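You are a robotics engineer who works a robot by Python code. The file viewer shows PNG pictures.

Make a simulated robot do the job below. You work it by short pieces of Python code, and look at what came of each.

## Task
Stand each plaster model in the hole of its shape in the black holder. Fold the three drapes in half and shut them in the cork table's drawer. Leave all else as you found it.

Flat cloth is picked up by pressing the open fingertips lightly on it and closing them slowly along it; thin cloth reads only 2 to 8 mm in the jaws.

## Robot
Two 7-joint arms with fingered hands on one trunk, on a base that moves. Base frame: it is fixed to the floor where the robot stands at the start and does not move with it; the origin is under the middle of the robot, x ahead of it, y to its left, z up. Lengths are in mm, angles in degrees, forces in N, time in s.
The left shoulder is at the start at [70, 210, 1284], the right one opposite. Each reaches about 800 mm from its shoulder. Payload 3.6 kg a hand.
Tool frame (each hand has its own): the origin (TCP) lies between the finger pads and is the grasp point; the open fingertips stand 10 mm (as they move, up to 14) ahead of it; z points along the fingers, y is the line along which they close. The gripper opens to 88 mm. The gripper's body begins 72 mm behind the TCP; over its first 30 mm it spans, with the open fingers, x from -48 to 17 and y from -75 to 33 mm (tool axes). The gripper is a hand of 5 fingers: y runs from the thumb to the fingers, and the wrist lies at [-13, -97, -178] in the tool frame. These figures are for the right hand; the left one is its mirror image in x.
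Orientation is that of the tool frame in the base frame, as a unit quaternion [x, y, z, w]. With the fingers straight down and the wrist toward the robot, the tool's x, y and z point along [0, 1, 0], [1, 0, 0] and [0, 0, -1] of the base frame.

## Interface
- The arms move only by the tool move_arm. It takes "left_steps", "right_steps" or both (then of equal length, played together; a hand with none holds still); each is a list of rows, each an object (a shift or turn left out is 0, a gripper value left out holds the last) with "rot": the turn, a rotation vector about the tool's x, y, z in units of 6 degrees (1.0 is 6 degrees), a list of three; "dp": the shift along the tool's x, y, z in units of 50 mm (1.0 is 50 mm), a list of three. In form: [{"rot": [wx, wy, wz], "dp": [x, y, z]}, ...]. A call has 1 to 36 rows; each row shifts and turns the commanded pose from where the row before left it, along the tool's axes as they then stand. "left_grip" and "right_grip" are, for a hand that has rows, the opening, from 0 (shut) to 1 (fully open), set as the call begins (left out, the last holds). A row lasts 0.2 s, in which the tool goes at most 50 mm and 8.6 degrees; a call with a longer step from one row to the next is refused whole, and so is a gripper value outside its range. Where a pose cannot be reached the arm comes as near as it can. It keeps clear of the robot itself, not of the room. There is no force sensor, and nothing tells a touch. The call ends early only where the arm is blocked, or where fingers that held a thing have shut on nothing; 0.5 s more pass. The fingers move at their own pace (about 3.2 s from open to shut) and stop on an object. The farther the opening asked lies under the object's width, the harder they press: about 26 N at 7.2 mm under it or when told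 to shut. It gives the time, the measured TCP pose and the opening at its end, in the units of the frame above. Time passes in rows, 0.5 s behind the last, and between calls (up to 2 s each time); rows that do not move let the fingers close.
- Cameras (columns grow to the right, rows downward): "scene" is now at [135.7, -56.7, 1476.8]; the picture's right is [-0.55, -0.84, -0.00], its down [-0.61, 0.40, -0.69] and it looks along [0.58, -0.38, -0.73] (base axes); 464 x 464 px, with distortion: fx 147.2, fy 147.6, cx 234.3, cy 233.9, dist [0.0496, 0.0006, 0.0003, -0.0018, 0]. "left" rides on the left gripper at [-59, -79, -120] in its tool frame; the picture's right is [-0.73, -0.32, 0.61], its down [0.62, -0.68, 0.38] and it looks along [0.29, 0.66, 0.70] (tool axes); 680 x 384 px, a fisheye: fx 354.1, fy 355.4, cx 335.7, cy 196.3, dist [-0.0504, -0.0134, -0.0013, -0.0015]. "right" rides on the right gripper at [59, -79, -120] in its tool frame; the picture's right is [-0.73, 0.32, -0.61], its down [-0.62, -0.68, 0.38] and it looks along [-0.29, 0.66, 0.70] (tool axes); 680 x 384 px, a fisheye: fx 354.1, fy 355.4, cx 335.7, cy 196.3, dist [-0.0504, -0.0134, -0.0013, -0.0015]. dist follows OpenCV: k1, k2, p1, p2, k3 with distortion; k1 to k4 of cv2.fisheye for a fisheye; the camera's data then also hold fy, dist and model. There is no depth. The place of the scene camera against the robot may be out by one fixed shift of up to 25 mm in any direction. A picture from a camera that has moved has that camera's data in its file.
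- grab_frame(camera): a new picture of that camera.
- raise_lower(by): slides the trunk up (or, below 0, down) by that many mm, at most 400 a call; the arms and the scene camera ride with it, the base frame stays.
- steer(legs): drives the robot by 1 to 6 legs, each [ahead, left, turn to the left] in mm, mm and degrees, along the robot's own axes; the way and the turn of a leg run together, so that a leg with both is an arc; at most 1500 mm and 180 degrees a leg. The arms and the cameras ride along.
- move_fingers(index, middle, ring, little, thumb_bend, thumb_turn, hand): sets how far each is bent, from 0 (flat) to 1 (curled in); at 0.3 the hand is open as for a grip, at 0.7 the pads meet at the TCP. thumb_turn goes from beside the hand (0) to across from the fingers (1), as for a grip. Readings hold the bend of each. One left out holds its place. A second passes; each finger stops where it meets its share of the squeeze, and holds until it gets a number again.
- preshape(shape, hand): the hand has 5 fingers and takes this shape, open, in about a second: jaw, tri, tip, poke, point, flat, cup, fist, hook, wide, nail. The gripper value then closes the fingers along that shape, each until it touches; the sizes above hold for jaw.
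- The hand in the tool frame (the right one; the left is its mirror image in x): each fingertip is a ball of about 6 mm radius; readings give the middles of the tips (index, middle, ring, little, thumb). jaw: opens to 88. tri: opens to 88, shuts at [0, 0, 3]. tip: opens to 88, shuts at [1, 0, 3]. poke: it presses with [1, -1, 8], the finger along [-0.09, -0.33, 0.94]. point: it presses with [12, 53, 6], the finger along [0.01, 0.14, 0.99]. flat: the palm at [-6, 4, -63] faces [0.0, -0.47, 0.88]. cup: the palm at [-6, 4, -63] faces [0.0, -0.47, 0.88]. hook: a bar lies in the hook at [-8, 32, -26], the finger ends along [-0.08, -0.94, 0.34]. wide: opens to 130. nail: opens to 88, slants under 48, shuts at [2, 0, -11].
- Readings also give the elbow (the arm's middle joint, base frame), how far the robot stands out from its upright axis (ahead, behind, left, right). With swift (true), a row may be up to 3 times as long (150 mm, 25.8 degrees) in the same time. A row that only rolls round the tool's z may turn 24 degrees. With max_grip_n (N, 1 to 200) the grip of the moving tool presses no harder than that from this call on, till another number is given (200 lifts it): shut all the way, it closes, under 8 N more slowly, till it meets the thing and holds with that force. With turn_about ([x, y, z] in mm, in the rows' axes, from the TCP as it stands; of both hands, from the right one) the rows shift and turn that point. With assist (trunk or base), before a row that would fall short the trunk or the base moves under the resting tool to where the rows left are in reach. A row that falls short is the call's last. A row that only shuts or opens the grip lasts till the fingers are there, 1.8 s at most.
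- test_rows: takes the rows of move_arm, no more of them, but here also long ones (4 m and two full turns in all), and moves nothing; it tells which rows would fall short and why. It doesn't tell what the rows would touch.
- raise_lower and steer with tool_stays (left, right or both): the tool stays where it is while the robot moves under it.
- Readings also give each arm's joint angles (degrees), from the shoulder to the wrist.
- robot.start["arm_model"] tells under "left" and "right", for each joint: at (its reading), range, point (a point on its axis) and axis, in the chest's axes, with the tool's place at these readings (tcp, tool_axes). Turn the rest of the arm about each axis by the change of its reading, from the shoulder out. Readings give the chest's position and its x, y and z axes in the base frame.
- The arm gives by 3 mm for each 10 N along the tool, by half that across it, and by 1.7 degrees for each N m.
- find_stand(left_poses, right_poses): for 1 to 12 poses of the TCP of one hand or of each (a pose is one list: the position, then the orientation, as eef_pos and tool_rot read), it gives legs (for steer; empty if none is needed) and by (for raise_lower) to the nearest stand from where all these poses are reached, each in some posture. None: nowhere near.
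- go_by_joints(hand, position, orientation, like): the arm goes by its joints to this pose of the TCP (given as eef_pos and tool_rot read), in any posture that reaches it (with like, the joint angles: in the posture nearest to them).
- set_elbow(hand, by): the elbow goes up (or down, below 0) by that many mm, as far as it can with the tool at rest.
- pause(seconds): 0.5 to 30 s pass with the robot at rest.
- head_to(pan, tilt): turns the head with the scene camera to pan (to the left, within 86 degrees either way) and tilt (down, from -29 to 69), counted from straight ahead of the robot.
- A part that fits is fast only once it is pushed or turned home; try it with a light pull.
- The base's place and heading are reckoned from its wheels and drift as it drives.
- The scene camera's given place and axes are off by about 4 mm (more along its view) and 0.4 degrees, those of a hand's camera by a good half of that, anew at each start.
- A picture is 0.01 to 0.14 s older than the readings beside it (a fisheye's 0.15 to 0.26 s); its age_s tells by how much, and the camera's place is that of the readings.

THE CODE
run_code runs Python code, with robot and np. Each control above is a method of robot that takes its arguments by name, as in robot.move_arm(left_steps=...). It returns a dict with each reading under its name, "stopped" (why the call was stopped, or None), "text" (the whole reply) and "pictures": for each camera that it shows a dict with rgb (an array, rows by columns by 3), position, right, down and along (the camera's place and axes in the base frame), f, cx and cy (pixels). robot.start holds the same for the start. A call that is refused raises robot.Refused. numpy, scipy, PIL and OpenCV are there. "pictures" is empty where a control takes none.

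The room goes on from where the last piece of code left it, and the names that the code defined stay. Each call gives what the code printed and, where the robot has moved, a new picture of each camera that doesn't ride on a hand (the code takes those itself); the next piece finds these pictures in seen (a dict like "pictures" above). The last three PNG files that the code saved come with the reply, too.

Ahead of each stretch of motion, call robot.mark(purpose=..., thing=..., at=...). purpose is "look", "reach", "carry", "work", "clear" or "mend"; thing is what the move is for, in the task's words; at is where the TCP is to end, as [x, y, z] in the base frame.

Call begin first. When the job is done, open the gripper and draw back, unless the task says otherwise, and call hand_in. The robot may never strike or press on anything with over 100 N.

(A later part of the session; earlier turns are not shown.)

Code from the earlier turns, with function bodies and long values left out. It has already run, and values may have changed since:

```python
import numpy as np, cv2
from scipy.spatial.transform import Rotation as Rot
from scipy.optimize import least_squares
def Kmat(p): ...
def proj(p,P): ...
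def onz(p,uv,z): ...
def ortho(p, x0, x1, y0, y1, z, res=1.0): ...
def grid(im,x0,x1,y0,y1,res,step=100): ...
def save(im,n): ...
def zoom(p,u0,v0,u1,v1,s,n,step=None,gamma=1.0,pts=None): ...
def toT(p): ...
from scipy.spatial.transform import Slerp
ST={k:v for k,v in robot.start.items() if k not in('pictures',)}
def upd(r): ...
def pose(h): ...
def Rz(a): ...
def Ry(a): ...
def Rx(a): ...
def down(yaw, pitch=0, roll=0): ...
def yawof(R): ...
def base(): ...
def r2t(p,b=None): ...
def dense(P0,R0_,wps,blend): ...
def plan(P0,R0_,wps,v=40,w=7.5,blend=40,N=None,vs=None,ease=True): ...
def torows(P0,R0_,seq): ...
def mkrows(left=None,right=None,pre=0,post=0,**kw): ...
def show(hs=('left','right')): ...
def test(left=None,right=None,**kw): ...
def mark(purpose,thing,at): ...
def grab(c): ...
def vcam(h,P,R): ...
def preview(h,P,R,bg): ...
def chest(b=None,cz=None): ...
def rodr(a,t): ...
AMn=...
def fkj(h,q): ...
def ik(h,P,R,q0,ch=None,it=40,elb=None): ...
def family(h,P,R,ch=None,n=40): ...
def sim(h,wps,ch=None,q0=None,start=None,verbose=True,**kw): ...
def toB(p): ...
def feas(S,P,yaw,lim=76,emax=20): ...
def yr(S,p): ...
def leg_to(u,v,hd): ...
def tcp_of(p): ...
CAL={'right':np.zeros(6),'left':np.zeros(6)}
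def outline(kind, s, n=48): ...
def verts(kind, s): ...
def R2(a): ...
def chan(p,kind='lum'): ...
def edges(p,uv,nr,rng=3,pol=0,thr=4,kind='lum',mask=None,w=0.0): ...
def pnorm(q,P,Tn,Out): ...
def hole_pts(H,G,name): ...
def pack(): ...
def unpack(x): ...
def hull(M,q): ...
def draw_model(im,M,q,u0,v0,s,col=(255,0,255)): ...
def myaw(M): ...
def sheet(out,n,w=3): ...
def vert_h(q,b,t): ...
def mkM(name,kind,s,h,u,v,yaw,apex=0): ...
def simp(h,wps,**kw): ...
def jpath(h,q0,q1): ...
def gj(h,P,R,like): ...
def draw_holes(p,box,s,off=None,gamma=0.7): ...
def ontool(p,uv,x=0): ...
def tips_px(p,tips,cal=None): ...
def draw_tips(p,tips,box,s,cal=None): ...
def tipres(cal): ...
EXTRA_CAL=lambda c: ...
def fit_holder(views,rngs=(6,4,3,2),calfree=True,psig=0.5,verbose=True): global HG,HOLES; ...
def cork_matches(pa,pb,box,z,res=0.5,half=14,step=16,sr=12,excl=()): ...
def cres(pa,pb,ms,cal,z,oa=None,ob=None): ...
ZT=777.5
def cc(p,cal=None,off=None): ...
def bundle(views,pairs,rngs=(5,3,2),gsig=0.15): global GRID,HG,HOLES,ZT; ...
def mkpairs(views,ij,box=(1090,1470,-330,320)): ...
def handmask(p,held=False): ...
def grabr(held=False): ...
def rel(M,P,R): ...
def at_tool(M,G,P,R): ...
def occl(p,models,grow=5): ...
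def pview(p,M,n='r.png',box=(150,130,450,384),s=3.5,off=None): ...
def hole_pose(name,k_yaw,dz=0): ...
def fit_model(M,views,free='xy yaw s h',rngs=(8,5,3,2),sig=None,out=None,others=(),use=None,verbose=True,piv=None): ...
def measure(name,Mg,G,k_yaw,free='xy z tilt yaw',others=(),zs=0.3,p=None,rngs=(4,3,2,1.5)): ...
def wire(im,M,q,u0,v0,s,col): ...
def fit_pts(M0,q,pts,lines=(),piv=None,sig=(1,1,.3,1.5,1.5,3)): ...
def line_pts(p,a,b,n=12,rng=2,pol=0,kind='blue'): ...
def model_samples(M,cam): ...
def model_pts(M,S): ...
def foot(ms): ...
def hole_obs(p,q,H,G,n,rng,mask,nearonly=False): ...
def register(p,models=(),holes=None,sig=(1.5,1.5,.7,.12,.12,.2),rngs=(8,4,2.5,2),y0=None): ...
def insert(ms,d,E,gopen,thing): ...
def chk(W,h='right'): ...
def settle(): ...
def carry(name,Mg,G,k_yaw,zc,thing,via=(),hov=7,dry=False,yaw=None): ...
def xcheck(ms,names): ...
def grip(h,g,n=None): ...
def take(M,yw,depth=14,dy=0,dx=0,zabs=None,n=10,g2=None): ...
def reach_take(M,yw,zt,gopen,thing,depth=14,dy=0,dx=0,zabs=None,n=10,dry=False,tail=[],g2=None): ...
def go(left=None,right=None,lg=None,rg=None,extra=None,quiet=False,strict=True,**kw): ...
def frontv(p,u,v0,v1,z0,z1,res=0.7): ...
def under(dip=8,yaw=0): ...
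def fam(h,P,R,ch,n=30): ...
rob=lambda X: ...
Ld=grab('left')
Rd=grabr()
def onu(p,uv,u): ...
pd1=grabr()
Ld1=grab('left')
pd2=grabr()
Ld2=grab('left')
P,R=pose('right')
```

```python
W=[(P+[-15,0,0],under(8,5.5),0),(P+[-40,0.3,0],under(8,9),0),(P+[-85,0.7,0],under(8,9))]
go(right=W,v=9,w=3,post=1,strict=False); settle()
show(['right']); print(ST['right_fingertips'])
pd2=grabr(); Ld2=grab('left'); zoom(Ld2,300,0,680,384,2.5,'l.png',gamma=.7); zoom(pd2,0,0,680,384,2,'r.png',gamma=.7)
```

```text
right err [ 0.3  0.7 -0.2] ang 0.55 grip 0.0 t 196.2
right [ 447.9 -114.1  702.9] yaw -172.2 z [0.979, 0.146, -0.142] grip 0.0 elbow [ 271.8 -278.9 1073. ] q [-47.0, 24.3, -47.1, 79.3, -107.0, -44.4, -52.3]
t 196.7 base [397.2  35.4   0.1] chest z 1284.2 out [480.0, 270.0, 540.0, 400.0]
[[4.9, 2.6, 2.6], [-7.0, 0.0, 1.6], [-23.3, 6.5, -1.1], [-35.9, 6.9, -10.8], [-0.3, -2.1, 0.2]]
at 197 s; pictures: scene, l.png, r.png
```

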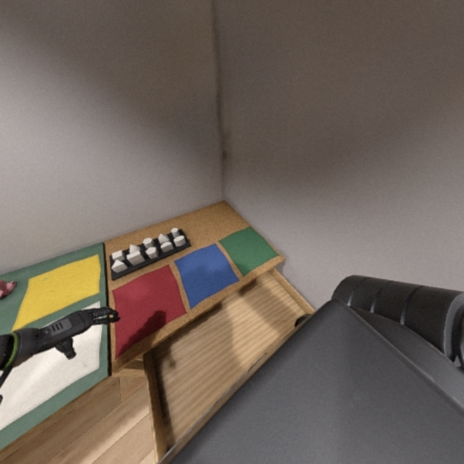

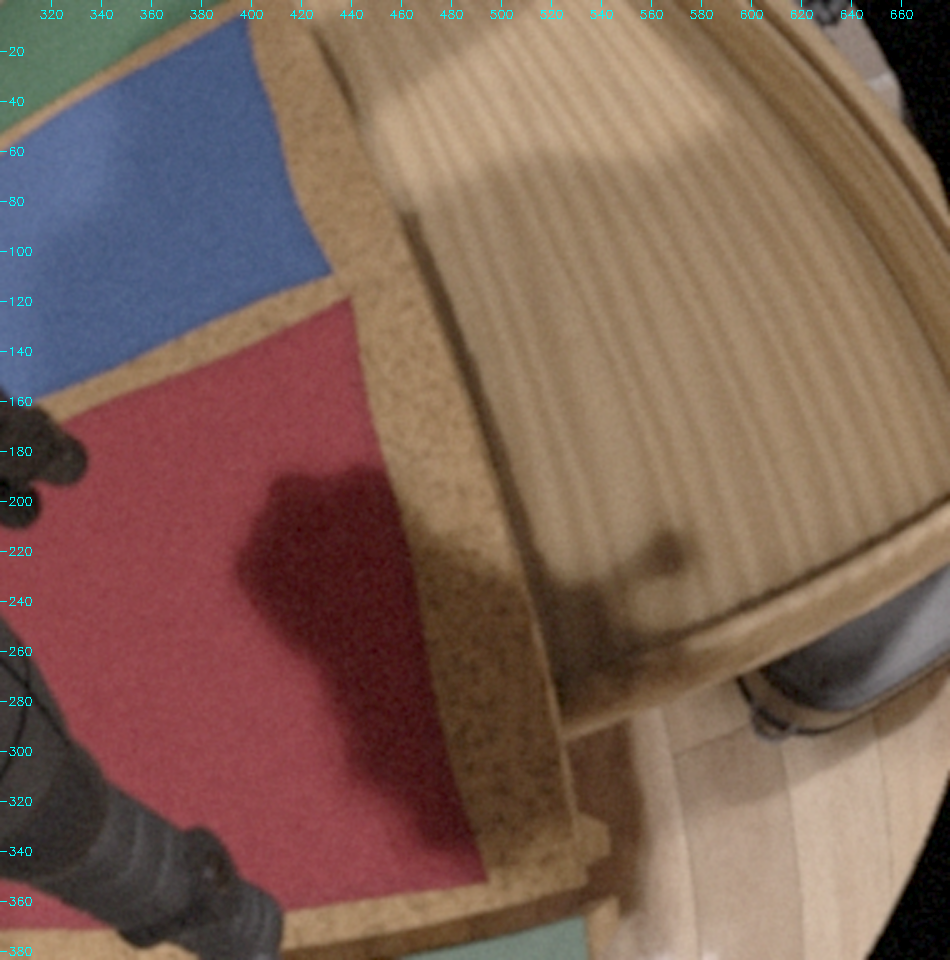

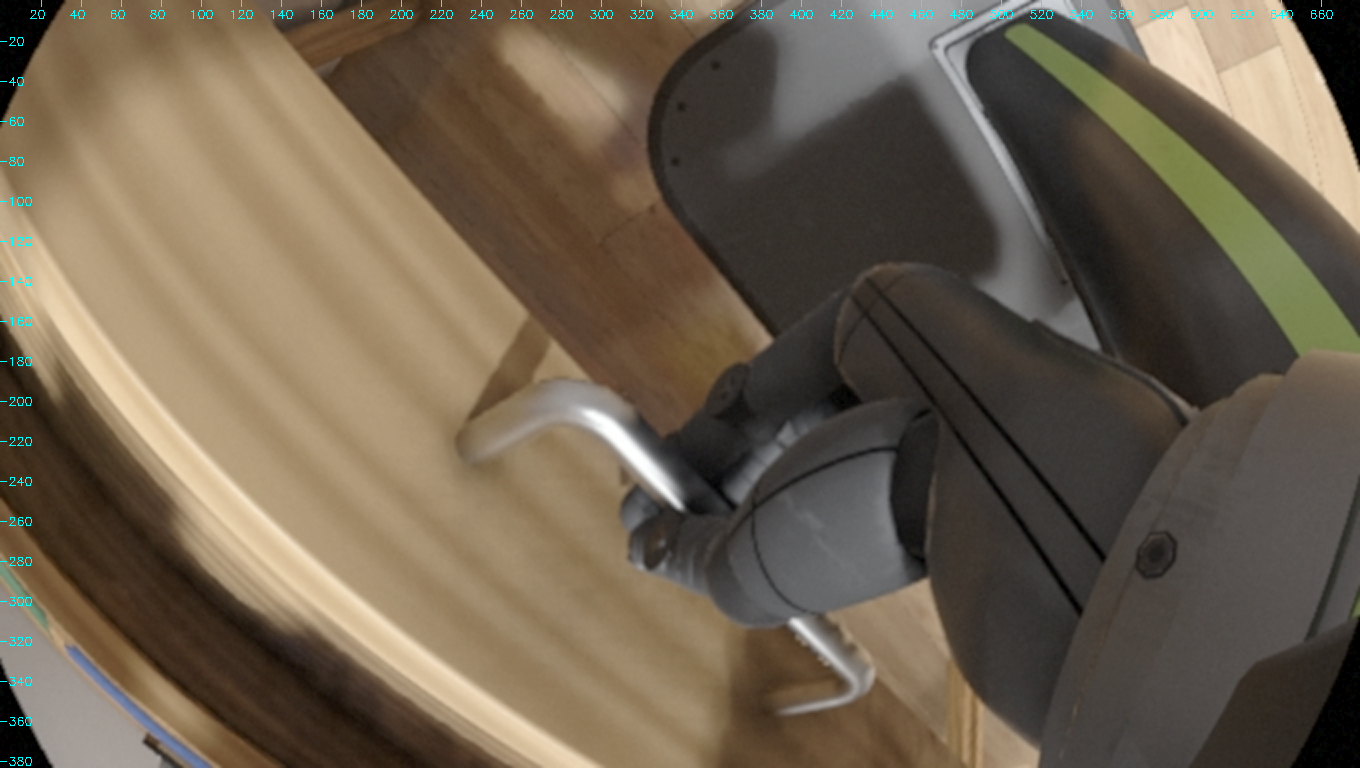

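```python
LT=[(Ld['tips'][0],(324,184)),(Ld['tips'][1],(305.5,201)),(Ld['tips'][2],(283,214)),(Ld['tips'][4],(398,367))]
zoom(Ld,255,0,455,130,6,'a.png',step=10)
Xb=onz(cc(Rd),[(34.5,100.5)],ZT+1)[0]; print(Xb)
def lres(c):
    uv,_=tips_px(Ld,[t for t,_ in LT],c); q=cc(Ld,c)
    return np.r_[(uv-np.array([o for _,o in LT])).ravel()/1.5,(proj(q,Xb)[0]-(398,2))/1.5,c[:3]/2.5,c[3:]/0.3]
so=least_squares(lres,np.zeros(6)); print(np.round(so.x,2).tolist(),np.round(so.fun,1)); CAL['left']=so.x.copy()
b=(440,800,-440,280); Sd2=toT(seen['scene'])
save(np.vstack([grid(ortho(q_,*b,670,0.8),*b,0.8,50) for q_ in(cc(Ld1),cc(Ld2))]),'b.png')
save(grid(ortho(Sd2,*b,670,0.8),*b,0.8,50),'c.png')
```

```text
[ 798.4 -216.6  779.8]
[0.95, 3.1, 0.44, -0.25, 0.08, 0.26] [-0.3  0.1 -0.3 -0.7  0.9 -0.  -0.4  0.1  0.4  1.4  0.4  1.2  0.2 -0.8  0.3  0.9]
at 197 s; pictures: a.png, b.png, c.png
```

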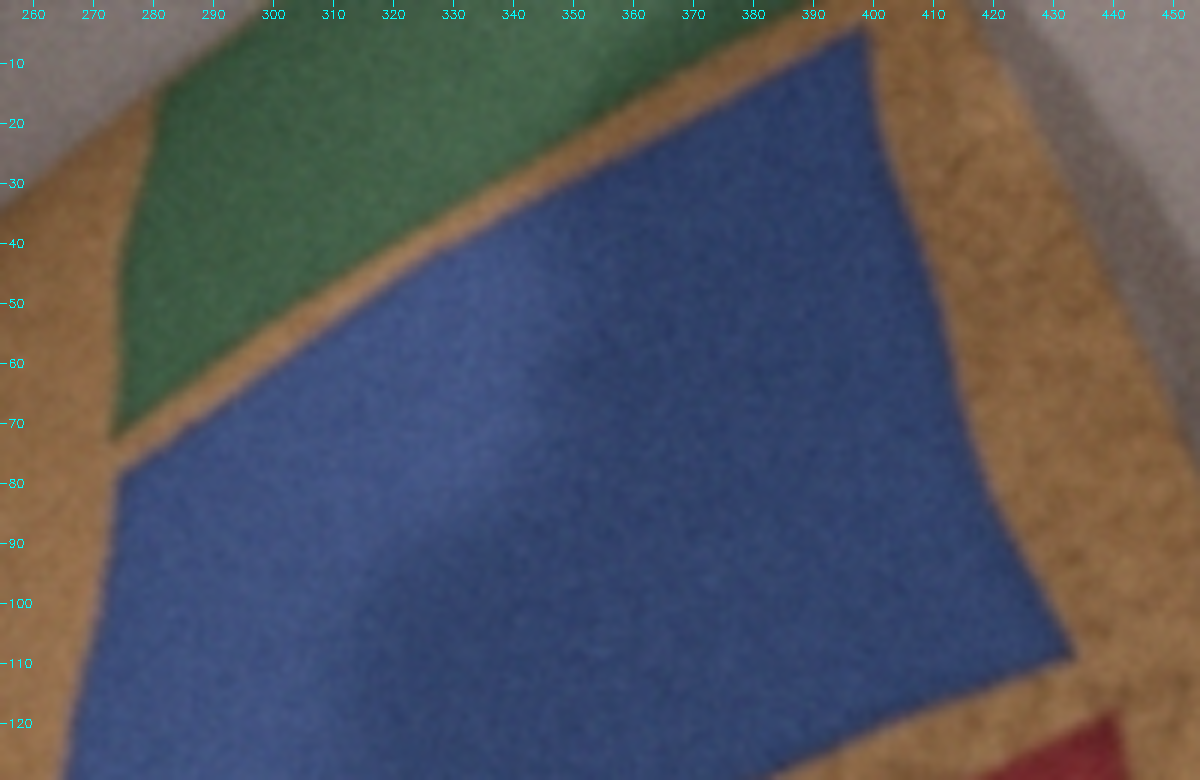

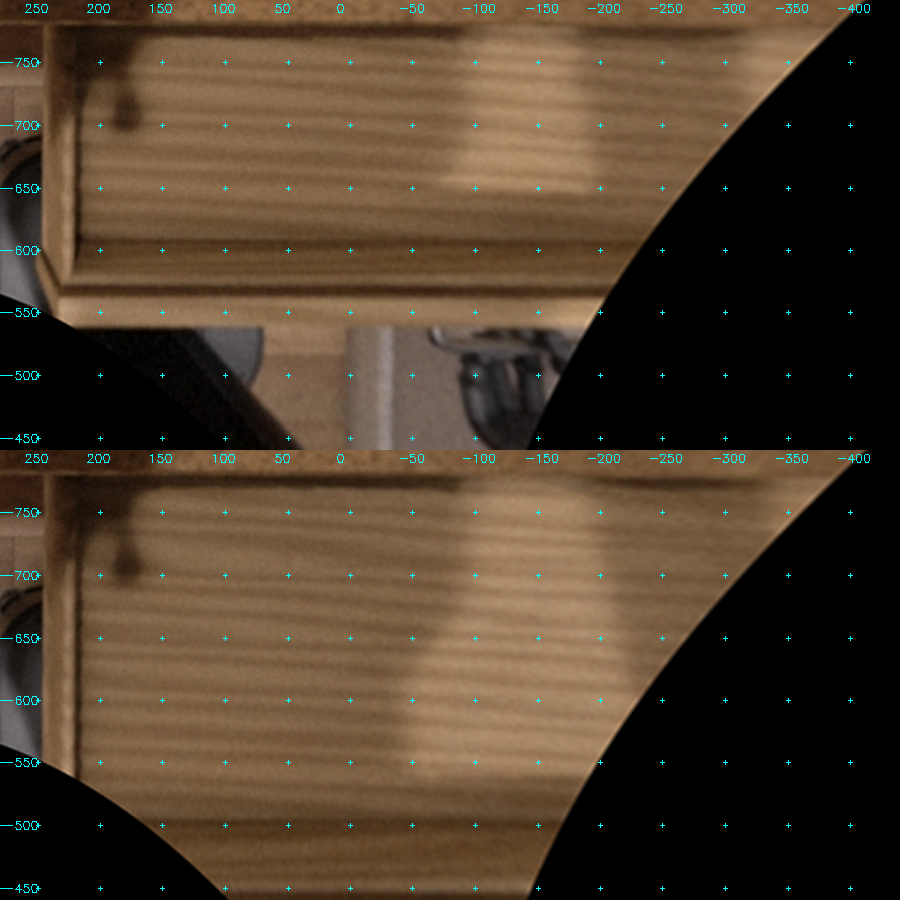

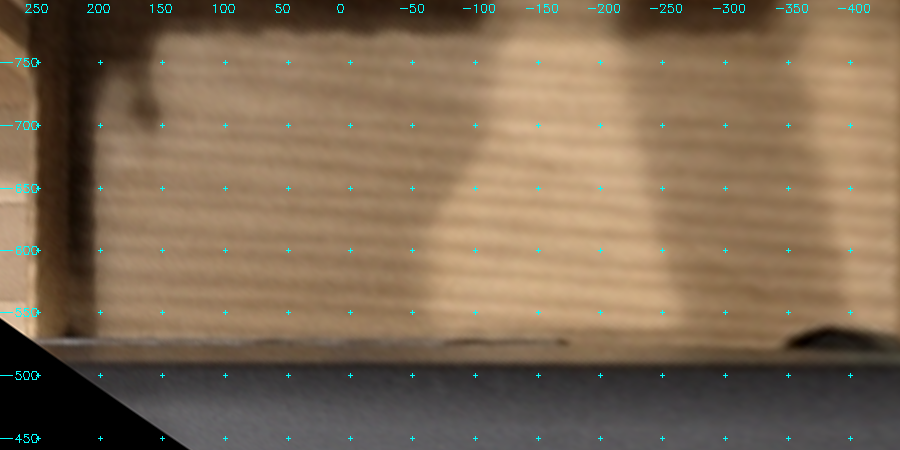

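```python
show()
```

```text
left [821.7 259.3 960.1] yaw -70.1 z [0.001, 0.003, -1.0] grip 87.9 elbow [ 545.1  496.4 1119. ] q [16.1, 56.6, -25.9, 113.7, 80.5, -67.3, -39.3]
right [ 447.9 -114.1  702.9] yaw -172.2 z [0.979, 0.146, -0.142] grip 0.0 elbow [ 271.8 -278.9 1073. ] q [-47.0, 24.3, -47.1, 79.3, -107.0, -44.4, -52.3]
t 196.7 base [397.2  35.4   0.1] chest z 1284.2 out [480.0, 270.0, 540.0, 400.0]
at 197 s; pictures: none, as the robot has not moved
```

```python
ps=grab('scene'); pl=grab('left'); pr=grab('right')
zoom(ps,0,0,464,464,2,'s.png',step=40)
save(pl['rgb'],'l.png'); save(pr['rgb'],'r.png')
print(ps['position'],ps['along'])
```

```text
[ 532.7  -16.1 1477.1] [ 0.6 -0.4 -0.7]
at 197 s; pictures: s.png, l.png, r.png
```

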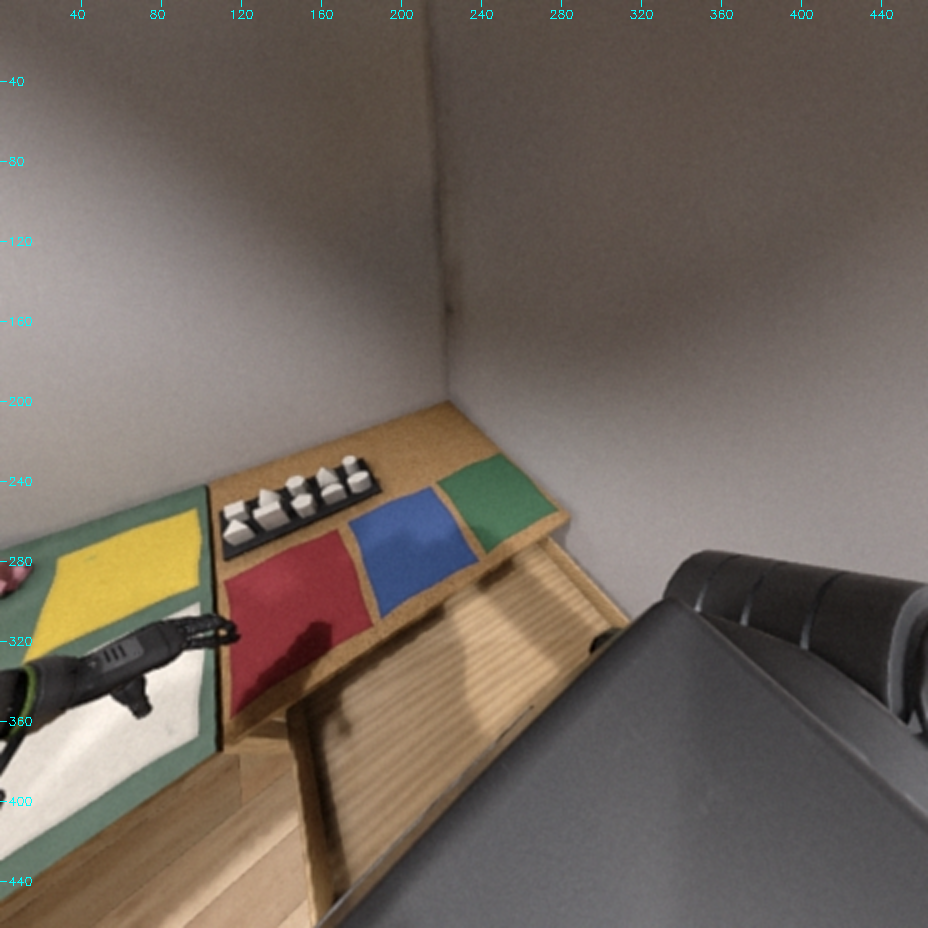

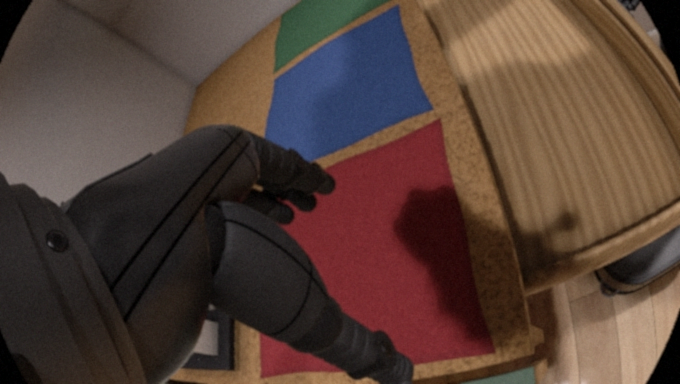

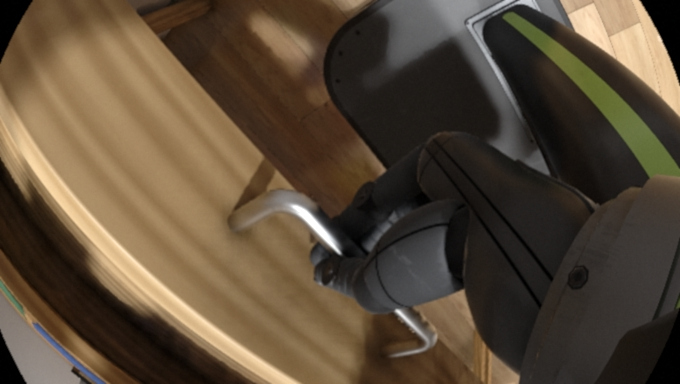

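```python
ql=cc(pl)
im=ortho(ql,740,1160,-540,340,ZT+1,1.0); save(grid(im,740,1160,-540,340,1.0,50),'a.png')
im=ortho(ps,740,1160,-540,340,ZT+1,1.0); save(grid(im,740,1160,-540,340,1.0,50),'b.png')
W=[((420,-124,706),under(8,10)),((425,-165,800),under(15,12)),((520,-170,880),under(30,10))]
chk(W)
print(AMn['right']['rg'].T)
```

```text
[ 420 -124  706] yaw -170 err 0.0 q [ -48.   26.  -49.   77. -110.  -47.  -48.] elb [ 268. -286. 1080.] margin j1 18
   [ 425 -165  800] yaw -168 err 0.1 q [-64.  44. -43. 109. -90. -44. -70.] elb [ 266. -370. 1165.] margin j1 1
   [ 520 -170  880] yaw -170 err 15.7 q [ -64.   55.  -34.  141.  -37.  -55. -112.] elb [ 308. -412. 1180.] margin j1 0
every row is in reach
[[ -66.  -23. -147.    2. -164.  -81. -172.]
 [ 170.  147.  147.  144.  164.   81.  172.]]
at 197 s; pictures: scene, a.png, b.png
```

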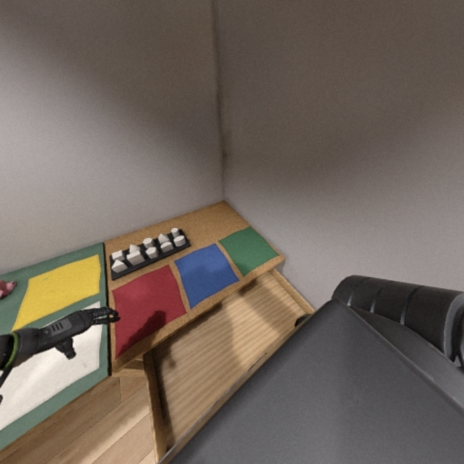

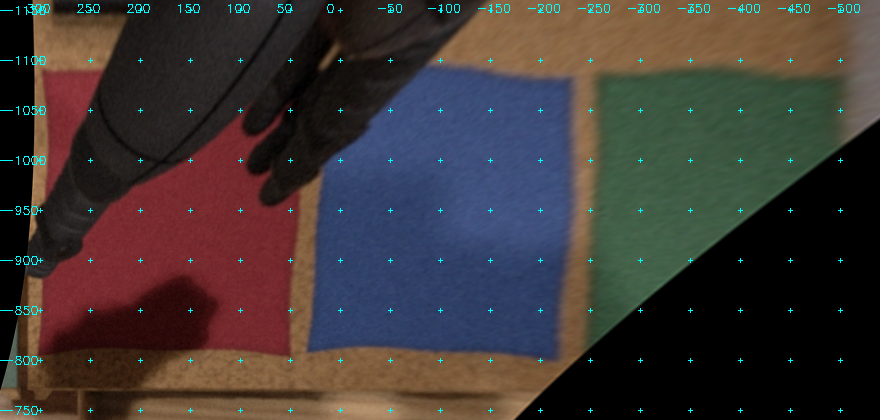

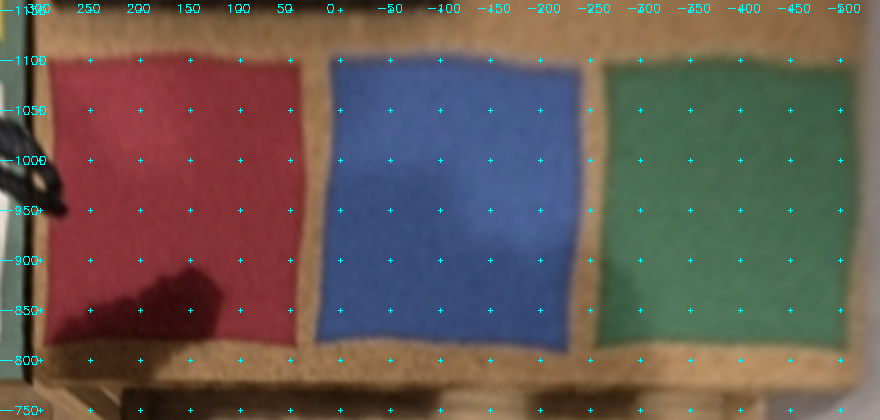

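```python
for h,P in (('right',(948,72,800)),('left',(948,272,800)),('right',(600,-20,690)),('left',(600,180,690))):
    print(h,P)
    F=family(h,P,down(0),n=30)
    for e,q in F[::4]: print('   elb',np.round(e),'q',np.round(q))
```

```text
right (948, 72, 800)
   elb [ 607.  -96. 1020.] q [ 23. -11. -31.  62. -20. -57.  40.]
   elb [ 587.  -57. 1024.] q [ 19. -20. -15.  62. -30. -53.  29.]
   elb [ 583.  -48. 1027.] q [ 18. -23. -12.  62. -32. -52.  26.]
   elb [ 583.  -46. 1027.] q [ 18. -23. -11.  62. -33. -51.  26.]
   elb [ 649. -144. 1038.] q [ 33.  -0. -56.  62.  -4. -60.  58.]
   elb [ 708. -169. 1093.] q [  51.    5.  -90.   62. -163.   58.  -99.]
left (948, 272, 800)
   elb [559. 266. 990.] q [ 12.   3.   3.  81.   4. -56.  -4.]
   elb [559. 299. 994.] q [ 12.  10.  -5.  81.   8. -56.   5.]
   elb [ 583.  171. 1009.] q [ 18. -18.  30.  81.  -6. -56. -31.]
   elb [ 591.  157. 1018.] q [ 20. -21.  36.  81.  -8. -56. -36.]
   elb [ 608.  420. 1069.] q [ 29.  38. -54.  81.  20. -47.  47.]
   elb [ 651.  440. 1124.] q [ 48.  43. -85.  81.  23. -41.  69.]
right (600, -20, 690)
   elb [ 430. -283. 1001.] q [ -9.  27. -71.  97. 139.  63. -90.]
   elb [ 296. -162. 1029.] q [-39.   1. -26.  97. -51. -33.  53.]
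   elb [ 284. -112. 1044.] q [-43.  -9. -16.  97. -46. -25.  37.]
   elb [ 284.  -68. 1059.] q [-45. -19.  -8.  97. -35. -18.  17.]
   elb [ 287.  -52. 1064.] q [-45. -22.  -5.  97. -28. -16.   6.]
   elb [ 288.  -49. 1065.] q [-45. -23.  -4.  97. -27. -16.   4.]
left (600, 180, 690)
   elb [ 385.  405. 1030.] q [-22.  35. -54. 102. -42. -51.  86.]
   elb [ 296.  313. 1036.] q [-40.  14. -23. 102. -40. -32.  54.]
   elb [ 564.  418. 1044.] q [  25.   38. -116.  102.  -28.  -74.  122.]
   elb [ 275.  188. 1051.] q [-45. -12.  -0. 102.  -6. -20.  -6.]
   elb [ 285.  149. 1058.] q [-45. -20.   7. 102.  11. -20. -31.]
   elb [ 289.  138. 1059.] q [-44. -22.   9. 102.  16. -21. -38.]
at 197 s; pictures: none, as the robot has not moved
```

```python
W=[((421,-124,705),under(8,10)),((428,-150,775),under(14,11))]
qa=simp('right',W)
qt,e,pts=ik('right',(935,72,860),down(0),np.array([30,0,-50,65,-8,-60,52.]))
print(qt,e,pts[3])
HP=np.array([[5,34,6],[-9,34,6],[-23,34,3],[-36,32,-12],[0,-34,6],[59,-79,-120],[-48,33,-72],[17,33,-72],[-48,-75,-72],[17,-75,-72],[-13,-97,-178]],float)
for i,(P,R,pts) in enumerate(jpath('right',qa,qt)):
    X=P+HP@R.T
    print(i,np.round(P),'z',np.round(R[:,2],2),'y',np.round(R[:,1],2),'low',np.round(X[X[:,2].argmin()]),'elb',np.round(pts[3]),'cam',np.round(X[5]))
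```

```text
[ 421 -124  705] yaw -170 err 0.0 q [ -48.   26.  -49.   77. -110.  -47.  -48.] elb [ 269. -286. 1079.] margin j1 18
   [ 428 -150  775] yaw -169 err 0.1 q [-63.  36. -40. 103. -95. -39. -67.] elb [ 247. -337. 1148.] margin j1 3
[ 29.2   0.3 -48.9  78.1  -5.8 -72.8  50.4] 0.15316129231375816 [ 634.1 -150.3 1026.8]
0 [ 428. -150.  775.] z [ 0.9  0.2 -0.2] y [-0.2 -0.1 -1. ] low [ 424. -142.  741.] elb [ 247. -337. 1148.] cam [ 344. -226.  881.]
1 [ 456. -158.  762.] z [ 1.   0.  -0.2] y [-0.2  0.1 -1. ] low [ 455. -160.  727.] elb [ 255. -328. 1128.] cam [ 358. -225.  861.]
2 [ 484. -164.  750.] z [ 1.  -0.1 -0.2] y [-0.2  0.2 -1. ] low [ 483. -164.  715.] elb [ 264. -320. 1108.] cam [ 373. -221.  842.]
3 [ 511. -168.  739.] z [ 0.9 -0.2 -0.2] y [-0.1  0.3 -0.9] low [ 511. -165.  704.] elb [ 275. -311. 1090.] cam [ 389. -214.  824.]
4 [ 538. -171.  730.] z [ 0.9 -0.4 -0.2] y [-0.   0.4 -0.9] low [ 539. -165.  695.] elb [ 288. -303. 1072.] cam [ 407. -204.  808.]
5 [ 564. -171.  721.] z [ 0.8 -0.5 -0.2] y [ 0.1  0.5 -0.9] low [ 568. -162.  688.] elb [ 303. -294. 1055.] cam [ 428. -191.  793.]
6 [ 590. -169.  714.] z [ 0.8 -0.6 -0.2] y [ 0.1  0.5 -0.8] low [ 597. -158.  682.] elb [ 320. -285. 1040.] cam [ 450. -176.  780.]
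7 [ 616. -165.  709.] z [ 0.7 -0.7 -0.3] y [ 0.2  0.6 -0.8] low [ 626. -151.  678.] elb [ 338. -276. 1026.] cam [ 474. -158.  771.]
8 [ 643. -158.  705.] z [ 0.6 -0.7 -0.3] y [ 0.4  0.6 -0.7] low [ 655. -143.  676.] elb [ 358. -266. 1013.] cam [ 501. -137.  764.]
9 [ 669. -149.  703.] z [ 0.5 -0.8 -0.4] y [ 0.5  0.6 -0.6] low [ 685. -132.  676.] elb [ 379. -257. 1003.] cam [ 529. -115.  760.]
10 [ 696. -137.  703.] z [ 0.4 -0.8 -0.5] y [ 0.6  0.6 -0.5] low [ 714. -120.  679.] elb [ 401. -248.  994.] cam [559. -92. 761.]
11 [ 723. -123.  706.] z [ 0.3 -0.8 -0.6] y [ 0.7  0.6 -0.4] low [ 744. -105.  684.] elb [ 424. -238.  988.] cam [591. -68. 766.]
12 [ 750. -107.  711.] z [ 0.3 -0.7 -0.6] y [ 0.7  0.6 -0.3] low [774. -89. 692.] elb [ 448. -228.  983.] cam [623. -44. 774.]
13 [777. -88. 719.] z [ 0.2 -0.7 -0.7] y [ 0.8  0.5 -0.3] low [803. -72. 703.] elb [ 472. -219.  981.] cam [656. -19. 788.]
14 [804. -68. 730.] z [ 0.1 -0.6 -0.8] y [ 0.9  0.5 -0.2] low [832. -53. 716.] elb [ 496. -209.  981.] cam [689.   5. 805.]
15 [829. -47. 745.] z [ 0.1 -0.5 -0.8] y [ 0.9  0.4 -0.1] low [859. -33. 733.] elb [ 520. -199.  983.] cam [721.  29. 826.]
16 [854. -24. 762.] z [ 0.1 -0.4 -0.9] y [ 0.9  0.3 -0.1] low [885. -12. 752.] elb [ 545. -190.  987.] cam [752.  51. 851.]
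17 [877.  -1. 782.] z [ 0.1 -0.3 -0.9] y [ 1.   0.2 -0. ] low [909.  10. 774.] elb [ 568. -180.  994.] cam [781.  73. 879.]
18 [899.  23. 806.] z [ 0.  -0.2 -1. ] y [ 1.   0.1 -0. ] low [932.  32. 798.] elb [ 591. -170. 1003.] cam [808.  94. 911.]
19 [918.  48. 832.] z [ 0.  -0.1 -1. ] y [1.  0.1 0. ] low [952.  54. 825.] elb [ 613. -160. 1014.] cam [833. 113. 944.]
20 [935.  72. 860.] z [ 0. -0. -1.] y [ 1.  0. -0.] low [969.  77. 854.] elb [ 634. -150. 1027.] cam [856. 131. 980.]
at 197 s; pictures: none, as the robot has not moved
```

```python
JP=jpath('right',qa,qt)
def clear(h,W,**kw):
    st=kw.get('start',pose(h))
    o=sim(h,W,verbose=False,**kw)
    seq=plan(*st,W,**{k:v for k,v in kw.items() if k in('v','w','vs')})
    hp=HP*np.array([1 if h=='right' else -1,1,1])
    for (P,R),(q,e,pts) in zip(seq,o):
        X=P+hp@R.T
        print(np.round(P),'low',np.round(X[X[:,2].argmin()]),'maxu',np.round(X[X[:,0].argmax()]),'elb',np.round(pts[3]),'q',np.round(q),'%.0f'%e)
WR=[((419,-124,705),under(8,10),10),((424,-148,805),under(14,11),30),((530,-165,822),JP[4][1]),((670,-140,835),JP[9][1]),((810,-50,850),JP[14][1]),((944,72,835),down(0))]
clear('right',WR,v=45,w=8.4)
chk(WR)
```

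```text
[ 427. -121.  704.] low [ 429. -126.  670.] maxu [ 438. -119.  737.] elb [ 269. -284. 1078.] q [ -48.   26.  -49.   77. -109.  -47.  -49.] 0
[ 421. -133.  743.] low [ 419. -124.  708.] maxu [ 433. -131.  775.] elb [ 253. -311. 1114.] q [ -56.   31.  -45.   91. -104.  -44.  -57.] 0
[ 424. -144.  786.] low [ 421. -135.  751.] maxu [ 437. -141.  818.] elb [ 244. -336. 1152.] q [-64.  36. -40. 104. -97. -41. -67.] 0
[ 440. -150.  805.] low [ 438. -154.  771.] maxu [ 453. -150.  837.] elb [ 254. -353. 1157.] q [-64.  40. -42. 111. -89. -45. -69.] 0
[ 458. -153.  810.] low [ 457. -155.  776.] maxu [ 471. -157.  842.] elb [ 252. -348. 1154.] q [-64.  39. -41. 113. -87. -46. -65.] 0
[ 479. -157.  814.] low [ 478. -156.  779.] maxu [ 491. -164.  846.] elb [ 250. -340. 1147.] q [-63.  37. -39. 115. -84. -46. -62.] 0
[ 500. -160.  817.] low [ 500. -157.  782.] maxu [ 510. -170.  848.] elb [ 248. -331. 1140.] q [-62.  35. -38. 117. -80. -47. -60.] 0
[ 520. -162.  820.] low [ 522. -156.  786.] maxu [ 529. -131.  794.] elb [ 246. -319. 1130.] q [-60.  32. -36. 119. -76. -47. -59.] 0
[ 542. -161.  823.] low [ 545. -154.  789.] maxu [ 555. -130.  800.] elb [ 246. -306. 1118.] q [-58.  29. -34. 121. -71. -48. -58.] 0
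[ 564. -159.  825.] low [ 569. -149.  792.] maxu [ 582. -127.  805.] elb [ 249. -293. 1105.] q [-55.  26. -33. 122. -67. -48. -57.] 0
[ 587. -155.  827.] low [ 593. -143.  795.] maxu [ 608. -124.  810.] elb [ 253. -276. 1090.] q [-53.  23. -32. 123. -63. -49. -55.] 0
[ 609. -151.  829.] low [ 618. -137.  798.] maxu [ 634. -122.  815.] elb [ 260. -258. 1074.] q [-49.  19. -31. 124. -59. -50. -54.] 0
[ 631. -147.  831.] low [ 642. -132.  802.] maxu [ 660. -120.  820.] elb [ 269. -238. 1059.] q [-46.  15. -30. 124. -55. -52. -53.] 0
[ 653. -142.  833.] low [ 667. -125.  806.] maxu [ 685. -104.  841.] elb [ 281. -217. 1044.] q [-43.  11. -28. 124. -52. -54. -51.] 0
[ 676. -133.  836.] low [ 692. -116.  810.] maxu [ 712. -101.  847.] elb [ 296. -193. 1030.] q [-39.   7. -27. 123. -49. -55. -50.] 0
[ 701. -120.  838.] low [ 719. -103.  814.] maxu [739. -93. 853.] elb [ 315. -168. 1017.] q [-34.   2. -26. 122. -46. -57. -48.] 0
[ 725. -105.  841.] low [745. -87. 819.] maxu [766. -83. 859.] elb [ 336. -141. 1007.] q [-30.  -3. -25. 120. -45. -59. -45.] 0
[749. -89. 843.] low [772. -71. 824.] maxu [791. -74. 864.] elb [ 359. -115. 1002.] q [-26.  -8. -23. 117. -44. -60. -42.] 0
[773. -74. 846.] low [798. -57. 829.] maxu [816. -65. 869.] elb [ 382.  -91. 1000.] q [-22. -13. -21. 114. -43. -60. -38.] 0
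[797. -58. 848.] low [823. -42. 833.] maxu [840. -56. 872.] elb [ 405.  -68. 1001.] q [-18. -18. -19. 110. -44. -60. -33.] 0
[820. -40. 848.] low [848. -25. 835.] maxu [863. -45. 873.] elb [ 430.  -48. 1005.] q [-13. -22. -16. 106. -43. -60. -28.] 0
[843. -20. 846.] low [873.  -6. 835.] maxu [885. -12. 928.] elb [ 459.  -48. 1002.] q [ -8. -22. -16. 101. -41. -62. -19.] 0
[865.   0. 844.] low [896.  13. 834.] maxu [908.  -4. 926.] elb [ 486.  -49. 1002.] q [ -2. -22. -16.  95. -38. -64. -10.] 0
[888.  21. 841.] low [920.  31. 833.] maxu [929.   3. 922.] elb [ 513.  -49. 1005.] q [  3. -22. -16.  89. -36. -64.  -0.] 0
[910.  41. 839.] low [943.  50. 831.] maxu [949.  11. 917.] elb [ 538.  -50. 1010.] q [  9. -22. -16.  82. -33. -63.   9.] 0
[933.  62. 836.] low [966.  68. 830.] maxu [968.  19. 911.] elb [ 563.  -50. 1018.] q [ 14. -22. -15.  75. -31. -61.  19.] 0
[944.  72. 835.] low [978.  77. 829.] maxu [978.  77. 829.] elb [ 576.  -50. 1023.] q [ 17. -22. -15.  71. -30. -59.  24.] 0
   [ 419 -124  705] yaw -170 err 0.0 q [ -48.   26.  -49.   76. -110.  -48.  -48.] elb [ 268. -285. 1079.] margin j1 18
   [ 424 -148  805] yaw -169 err 0.0 q [-64.  41. -44. 110. -91. -45. -71.] elb [ 257. -358. 1161.] margin j1 1
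   [ 530 -165  822] yaw   97 err 0.3 q [-59.  32. -36. 120. -73. -48. -58.] elb [ 248. -317. 1126.] margin j1 2
   [ 670 -140  835] yaw   54 err 0.0 q [-40.   9. -27. 123. -49. -55. -50.] elb [ 293. -205. 1033.] margin j1 8
   [810 -50 850] yaw   28 err 0.0 q [-15. -20. -18. 108. -43. -61. -30.] elb [ 419.  -60. 1001.] margin j2 3
   [944  72 835] yaw    0 err 0.0 q [ 17. -22. -15.  71. -30. -59.  24.] elb [ 575.  -48. 1023.] margin j2 1
every row is in reach
at 197 s; pictures: scene
```

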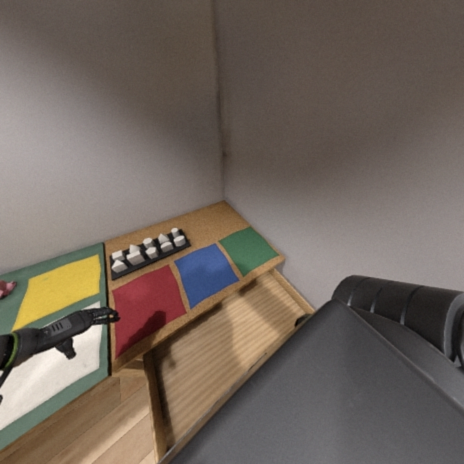

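```python
rs=np.random.RandomState(1)
q1=simp('right',WR[:2]); st1=(np.array(WR[1][0],float),WR[1][1])
res=[]
sl=Slerp([0,1],Rot.from_matrix([WR[1][1],down(0)]))
print(np.degrees(Rot.from_matrix(WR[1][1].T@down(0)).magnitude()))
rg=AMn['right']['rg']
for k in range(70):
    Ra=Rot.from_rotvec(np.radians(rs.randn(3)*22)).as_matrix()@JP[6][1]
    Rb=Rot.from_rotvec(np.radians(rs.randn(3)*22)).as_matrix()@JP[13][1]
    Pa=np.array([580,-150,830])+rs.randn(3)*[50,40,8]; Pb=np.array([790,-50,850])+rs.randn(3)*[50,50,8]
    W=[(Pa,Ra,80),(Pb,Rb,80),((944,72,835),down(0))]
    o=sim('right',W,q0=q1,start=st1,verbose=False,v=45,w=8.4)
    Q=np.array([a[0] for a in o]); E=np.array([a[2][3] for a in o]); mg=np.minimum(Q-rg[:,0],rg[:,1]-Q)[3:].min()
    res.append((len(o),max(a[1] for a in o),mg,E[:,1].min(),Q[-1],W))
res=[r for r in res if r[1]<1]
res.sort(key=lambda r:-r[4][1])
for r in res[:14]: print(r[0],'%.1f %.0f %.0f'%r[1:4],np.round(r[4]),np.round(r[5][0][0]),np.round(r[5][0][1][:,2],2),np.round(r[5][1][0]),np.round(r[5][1][1][:,2],2))
```

```text
[ 419 -124  705] yaw -170 err 0.0 q [ -48.   26.  -49.   76. -110.  -48.  -48.] elb [ 268. -285. 1079.] margin j1 18
   [ 424 -148  805] yaw -169 err 0.0 q [-64.  41. -44. 110. -91. -45. -71.] elb [ 257. -358. 1161.] margin j1 1
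171.33693828284362
27 0.2 0 -384 [ 26.  -5. -41.  71. -12. -66.  45.] [ 459. -221.  824.] [ 0.5 -0.6 -0.6] [846. -34. 833.] [-0.4  0.  -0.9]
28 0.2 15 -363 [ 25.  -6. -40.  71. -13. -66.  44.] [ 661. -136.  820.] [ 1.  -0.1  0. ] [833. -59. 845.] [ 0.8  0.1 -0.5]
26 0.1 5 -380 [ 18. -18. -20.  71. -26. -61.  28.] [ 545. -171.  831.] [ 1.  -0.2  0.1] [780. -72. 845.] [ 0.4 -0.3 -0.9]
32 0.1 4 -344 [ 17. -19. -18.  71. -27. -60.  27.] [ 598. -101.  827.] [ 0.7 -0.7 -0. ] [ 794. -157.  843.] [ 0.6  0.  -0.8]
26 0.0 2 -353 [ 17. -21. -16.  71. -29. -60.  25.] [ 602. -105.  822.] [ 0.4 -0.7 -0.6] [785.  23. 845.] [ 0.5 -0.1 -0.9]
25 0.0 2 -353 [ 17. -21. -16.  71. -29. -59.  25.] [ 588. -131.  833.] [ 0.4 -0.7 -0.6] [ 740. -110.  870.] [ 0.1 -0.6 -0.8]
29 0.0 0 -353 [ 17. -21. -16.  71. -29. -59.  25.] [ 606. -261.  835.] [ 0.1 -1.  -0.2] [806. -49. 846.] [ 0.4 -0.5 -0.8]
29 0.2 2 -355 [ 17. -21. -16.  71. -29. -59.  24.] [ 552. -192.  831.] [ 0.6 -0.8 -0.2] [762.  70. 852.] [ 0.3  0.1 -0.9]
32 0.2 2 -350 [ 17. -21. -16.  71. -29. -59.  24.] [ 566. -101.  840.] [ 0.3 -0.9  0. ] [732. -59. 838.] [ 0.4 -0.6 -0.7]
26 0.0 2 -353 [ 17. -21. -16.  71. -29. -59.  24.] [ 665. -142.  831.] [ 0.6 -0.8 -0.2] [732. -15. 844.] [ 0.5 -0.6 -0.7]
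29 0.2 0 -347 [ 17. -22. -15.  71. -29. -59.  24.] [ 585. -113.  830.] [ 0.6 -0.8 -0.2] [801. -49. 851.] [ 0.4 -0.3 -0.9]
25 0.3 1 -390 [ 17. -22. -15.  71. -29. -59.  24.] [ 564. -247.  838.] [ 0.8 -0.5 -0.4] [899. -28. 849.] [ 0.3 -0.4 -0.9]
26 0.1 1 -349 [ 17. -22. -15.  71. -29. -59.  24.] [637. -89. 847.] [ 0.7 -0.6 -0.4] [ 720. -122.  846.] [ 0.1 -0.8 -0.7]
32 0.2 1 -372 [ 17. -22. -15.  71. -30. -59.  24.] [ 581. -178.  835.] [ 0.7 -0.6 -0.3] [760.   6. 852.] [ 0.7 -0.6 -0.5]
at 197 s; pictures: none, as the robot has not moved
```

```python
def evalW(x):
    Ra=Rot.from_rotvec(np.radians(x[0:3])).as_matrix()@sl(1/3).as_matrix(); Rb=Rot.from_rotvec(np.radians(x[3:6])).as_matrix()@sl(2/3).as_matrix()
    W=[((580+x[6],-150+x[7],830),Ra,80),((790+x[8],-50+x[9],850),Rb,80),((944,72,835),down(0))]
    o=sim('right',W,q0=q1,start=st1,verbose=False,v=45,w=8.4)
    Q=np.array([a[0] for a in o]); E=np.array([a[2][3] for a in o]); mg=np.minimum(Q-rg[:,0],rg[:,1]-Q)[3:].min()
    ang=sum(np.degrees(Rot.from_matrix(a.T@b).magnitude()) for a,b in((st1[1],Ra),(Ra,Rb),(Rb,down(0))))
    c=ang/8.4-0.5*min(Q[-1][1],6)+max(0,8-mg)+max(0,-400-E[:,1].min())*0.2+10*max(0,max(a[1] for a in o)-0.5)+0.01*np.abs(x[6:]).sum()
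    return c,W,Q[-1],len(o),mg,E[:,1].min()
x=np.zeros(10); best=evalW(x); print(best[0],best[2:])
for k in range(120):
    y=x+rs.randn(10)*np.array([8]*6+[20]*4)*(rs.rand(10)<0.5); r=evalW(y)
    if r[0]<best[0]: best=r;x=y
print(best[0],best[2:],x)
WR=WR[:2]+best[1]
clear('right',WR,v=45,w=8.4)
```

```text
2427.503978843166 (array([ 114. ,  -22.4, -144.7,  118.2,   40.7,  -61.7, -170.7]), 22, np.float64(0.581078128697964), np.float64(-424.86606653227625))
21.621967153552983 (array([  59.9,    7.8,  -98.8,   71.1, -155.5,   61.8,  -92.7]), 25, np.float64(8.09865187103972), np.float64(-399.3831256156593)) [ 36.9 -21.2  -2.3  48.3  -8.5  11.6 -41.1  31.2  50.8 -28.2]
[ 427. -121.  705.] low [ 429. -126.  670.] maxu [ 437. -120.  737.] elb [ 269. -284. 1078.] q [ -48.   26.  -49.   77. -109.  -47.  -49.] 0
[ 421. -133.  744.] low [ 419. -125.  709.] maxu [ 433. -131.  776.] elb [ 253. -312. 1114.] q [ -56.   31.  -45.   91. -104.  -44.  -57.] 0
[ 424. -143.  787.] low [ 421. -135.  753.] maxu [ 438. -141.  819.] elb [ 243. -336. 1153.] q [-64.  36. -40. 105. -97. -41. -68.] 0
[ 440. -144.  807.] low [ 438. -136.  772.] maxu [ 451. -140.  839.] elb [ 249. -349. 1160.] q [-65.  39. -40. 108. -98. -41. -70.] 0
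[ 458. -139.  812.] low [ 451. -121.  776.] maxu [ 465. -134.  846.] elb [ 260. -355. 1152.] q [ -62.   41.  -41.  107. -105.  -42.  -68.] 0
[ 478. -134.  817.] low [ 395. -126.  776.] maxu [ 488. -141.  784.] elb [ 273. -361. 1141.] q [ -59.   42.  -42.  105. -111.  -43.  -67.] 0
[ 498. -129.  821.] low [ 420. -130.  772.] maxu [ 512. -135.  790.] elb [ 288. -368. 1131.] q [ -54.   44.  -44.  104. -117.  -43.  -66.] 0
[ 520. -125.  825.] low [ 448. -134.  768.] maxu [ 538. -130.  795.] elb [ 305. -374. 1120.] q [ -50.   45.  -45.  102. -123.  -44.  -64.] 0
[ 543. -120.  828.] low [ 478. -138.  764.] maxu [ 564. -124.  801.] elb [ 324. -379. 1109.] q [ -44.   47.  -47.  100. -128.  -44.  -62.] 0
[ 582. -113.  832.] low [ 524. -142.  766.] maxu [ 605. -117.  807.] elb [ 342. -385. 1104.] q [ -40.   48.  -45.  102. -129.  -37.  -66.] 0
[ 625. -107.  836.] low [ 575. -147.  769.] maxu [ 650. -111.  812.] elb [ 364. -390. 1096.] q [ -34.   49.  -44.  104. -130.  -30.  -69.] 0
[ 669. -101.  839.] low [ 628. -151.  773.] maxu [ 697. -105.  817.] elb [ 391. -393. 1087.] q [ -27.   50.  -44.  104. -132.  -23.  -70.] 0
[713. -95. 842.] low [ 682. -155.  778.] maxu [742. -98. 822.] elb [ 426. -396. 1080.] q [ -17.   51.  -47.  102. -135.  -18.  -69.] 0
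[758. -89. 844.] low [ 736. -157.  785.] maxu [788. -91. 827.] elb [ 470. -398. 1078.] q [  -4.   52.  -54.   99. -140.  -14.  -65.] 0
[800. -80. 847.] low [ 789. -154.  792.] maxu [831. -79. 832.] elb [ 518. -395. 1081.] q [  11.   52.  -64.   94. -145.  -12.  -61.] 0
[834. -63. 847.] low [ 833. -143.  799.] maxu [866. -62. 834.] elb [ 561. -386. 1086.] q [  23.   49.  -73.   90. -150.  -10.  -57.] 0
[847. -54. 847.] low [858. -79. 805.] maxu [ 881. -125.  866.] elb [ 577. -383. 1091.] q [  28.   49.  -75.   92. -152.   -2.  -59.] 0
[859. -44. 846.] low [872. -73. 808.] maxu [ 896. -110.  875.] elb [ 595. -378. 1097.] q [  33.   48.  -78.   93. -154.    6.  -61.] 0
[870. -33. 845.] low [886. -66. 812.] maxu [909. -92. 884.] elb [ 615. -369. 1102.] q [  38.   45.  -82.   94. -155.   14.  -63.] 0
[881. -20. 844.] low [905. -37. 816.] maxu [921. -72. 892.] elb [ 636. -357. 1107.] q [  43.   43.  -85.   94. -156.   22.  -66.] 0
[891.  -6. 843.] low [916. -26. 818.] maxu [931. -49. 898.] elb [ 656. -340. 1110.] q [  47.   39.  -88.   93. -156.   30.  -69.] 0
[900.   8. 841.] low [928. -13. 820.] maxu [941. -25. 903.] elb [ 676. -319. 1114.] q [  51.   34.  -91.   92. -156.   37.  -73.] 0
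[910.  23. 840.] low [939.  -1. 822.] maxu [950.  -0. 907.] elb [ 695. -295. 1119.] q [  54.   29.  -93.   89. -156.   44.  -76.] 0
[920.  37. 839.] low [950.  13. 825.] maxu [958.  25. 909.] elb [ 711. -267. 1123.] q [  57.   24.  -96.   86. -155.   50.  -80.] 0
[929.  51. 837.] low [962.  41. 828.] maxu [966.  51. 909.] elb [ 724. -235. 1128.] q [  59.   17.  -98.   81. -155.   55.  -84.] 0
[939.  65. 836.] low [973.  56. 829.] maxu [974.  76. 908.] elb [ 733. -201. 1132.] q [  61.   11. -100.   75. -154.   59.  -88.] 0
[944.  72. 835.] low [978.  77. 829.] maxu [978.  77. 829.] elb [ 736. -182. 1134.] q [  62.    8. -102.   71. -154.   61.  -91.] 0
at 197 s; pictures: none, as the robot has not moved
```

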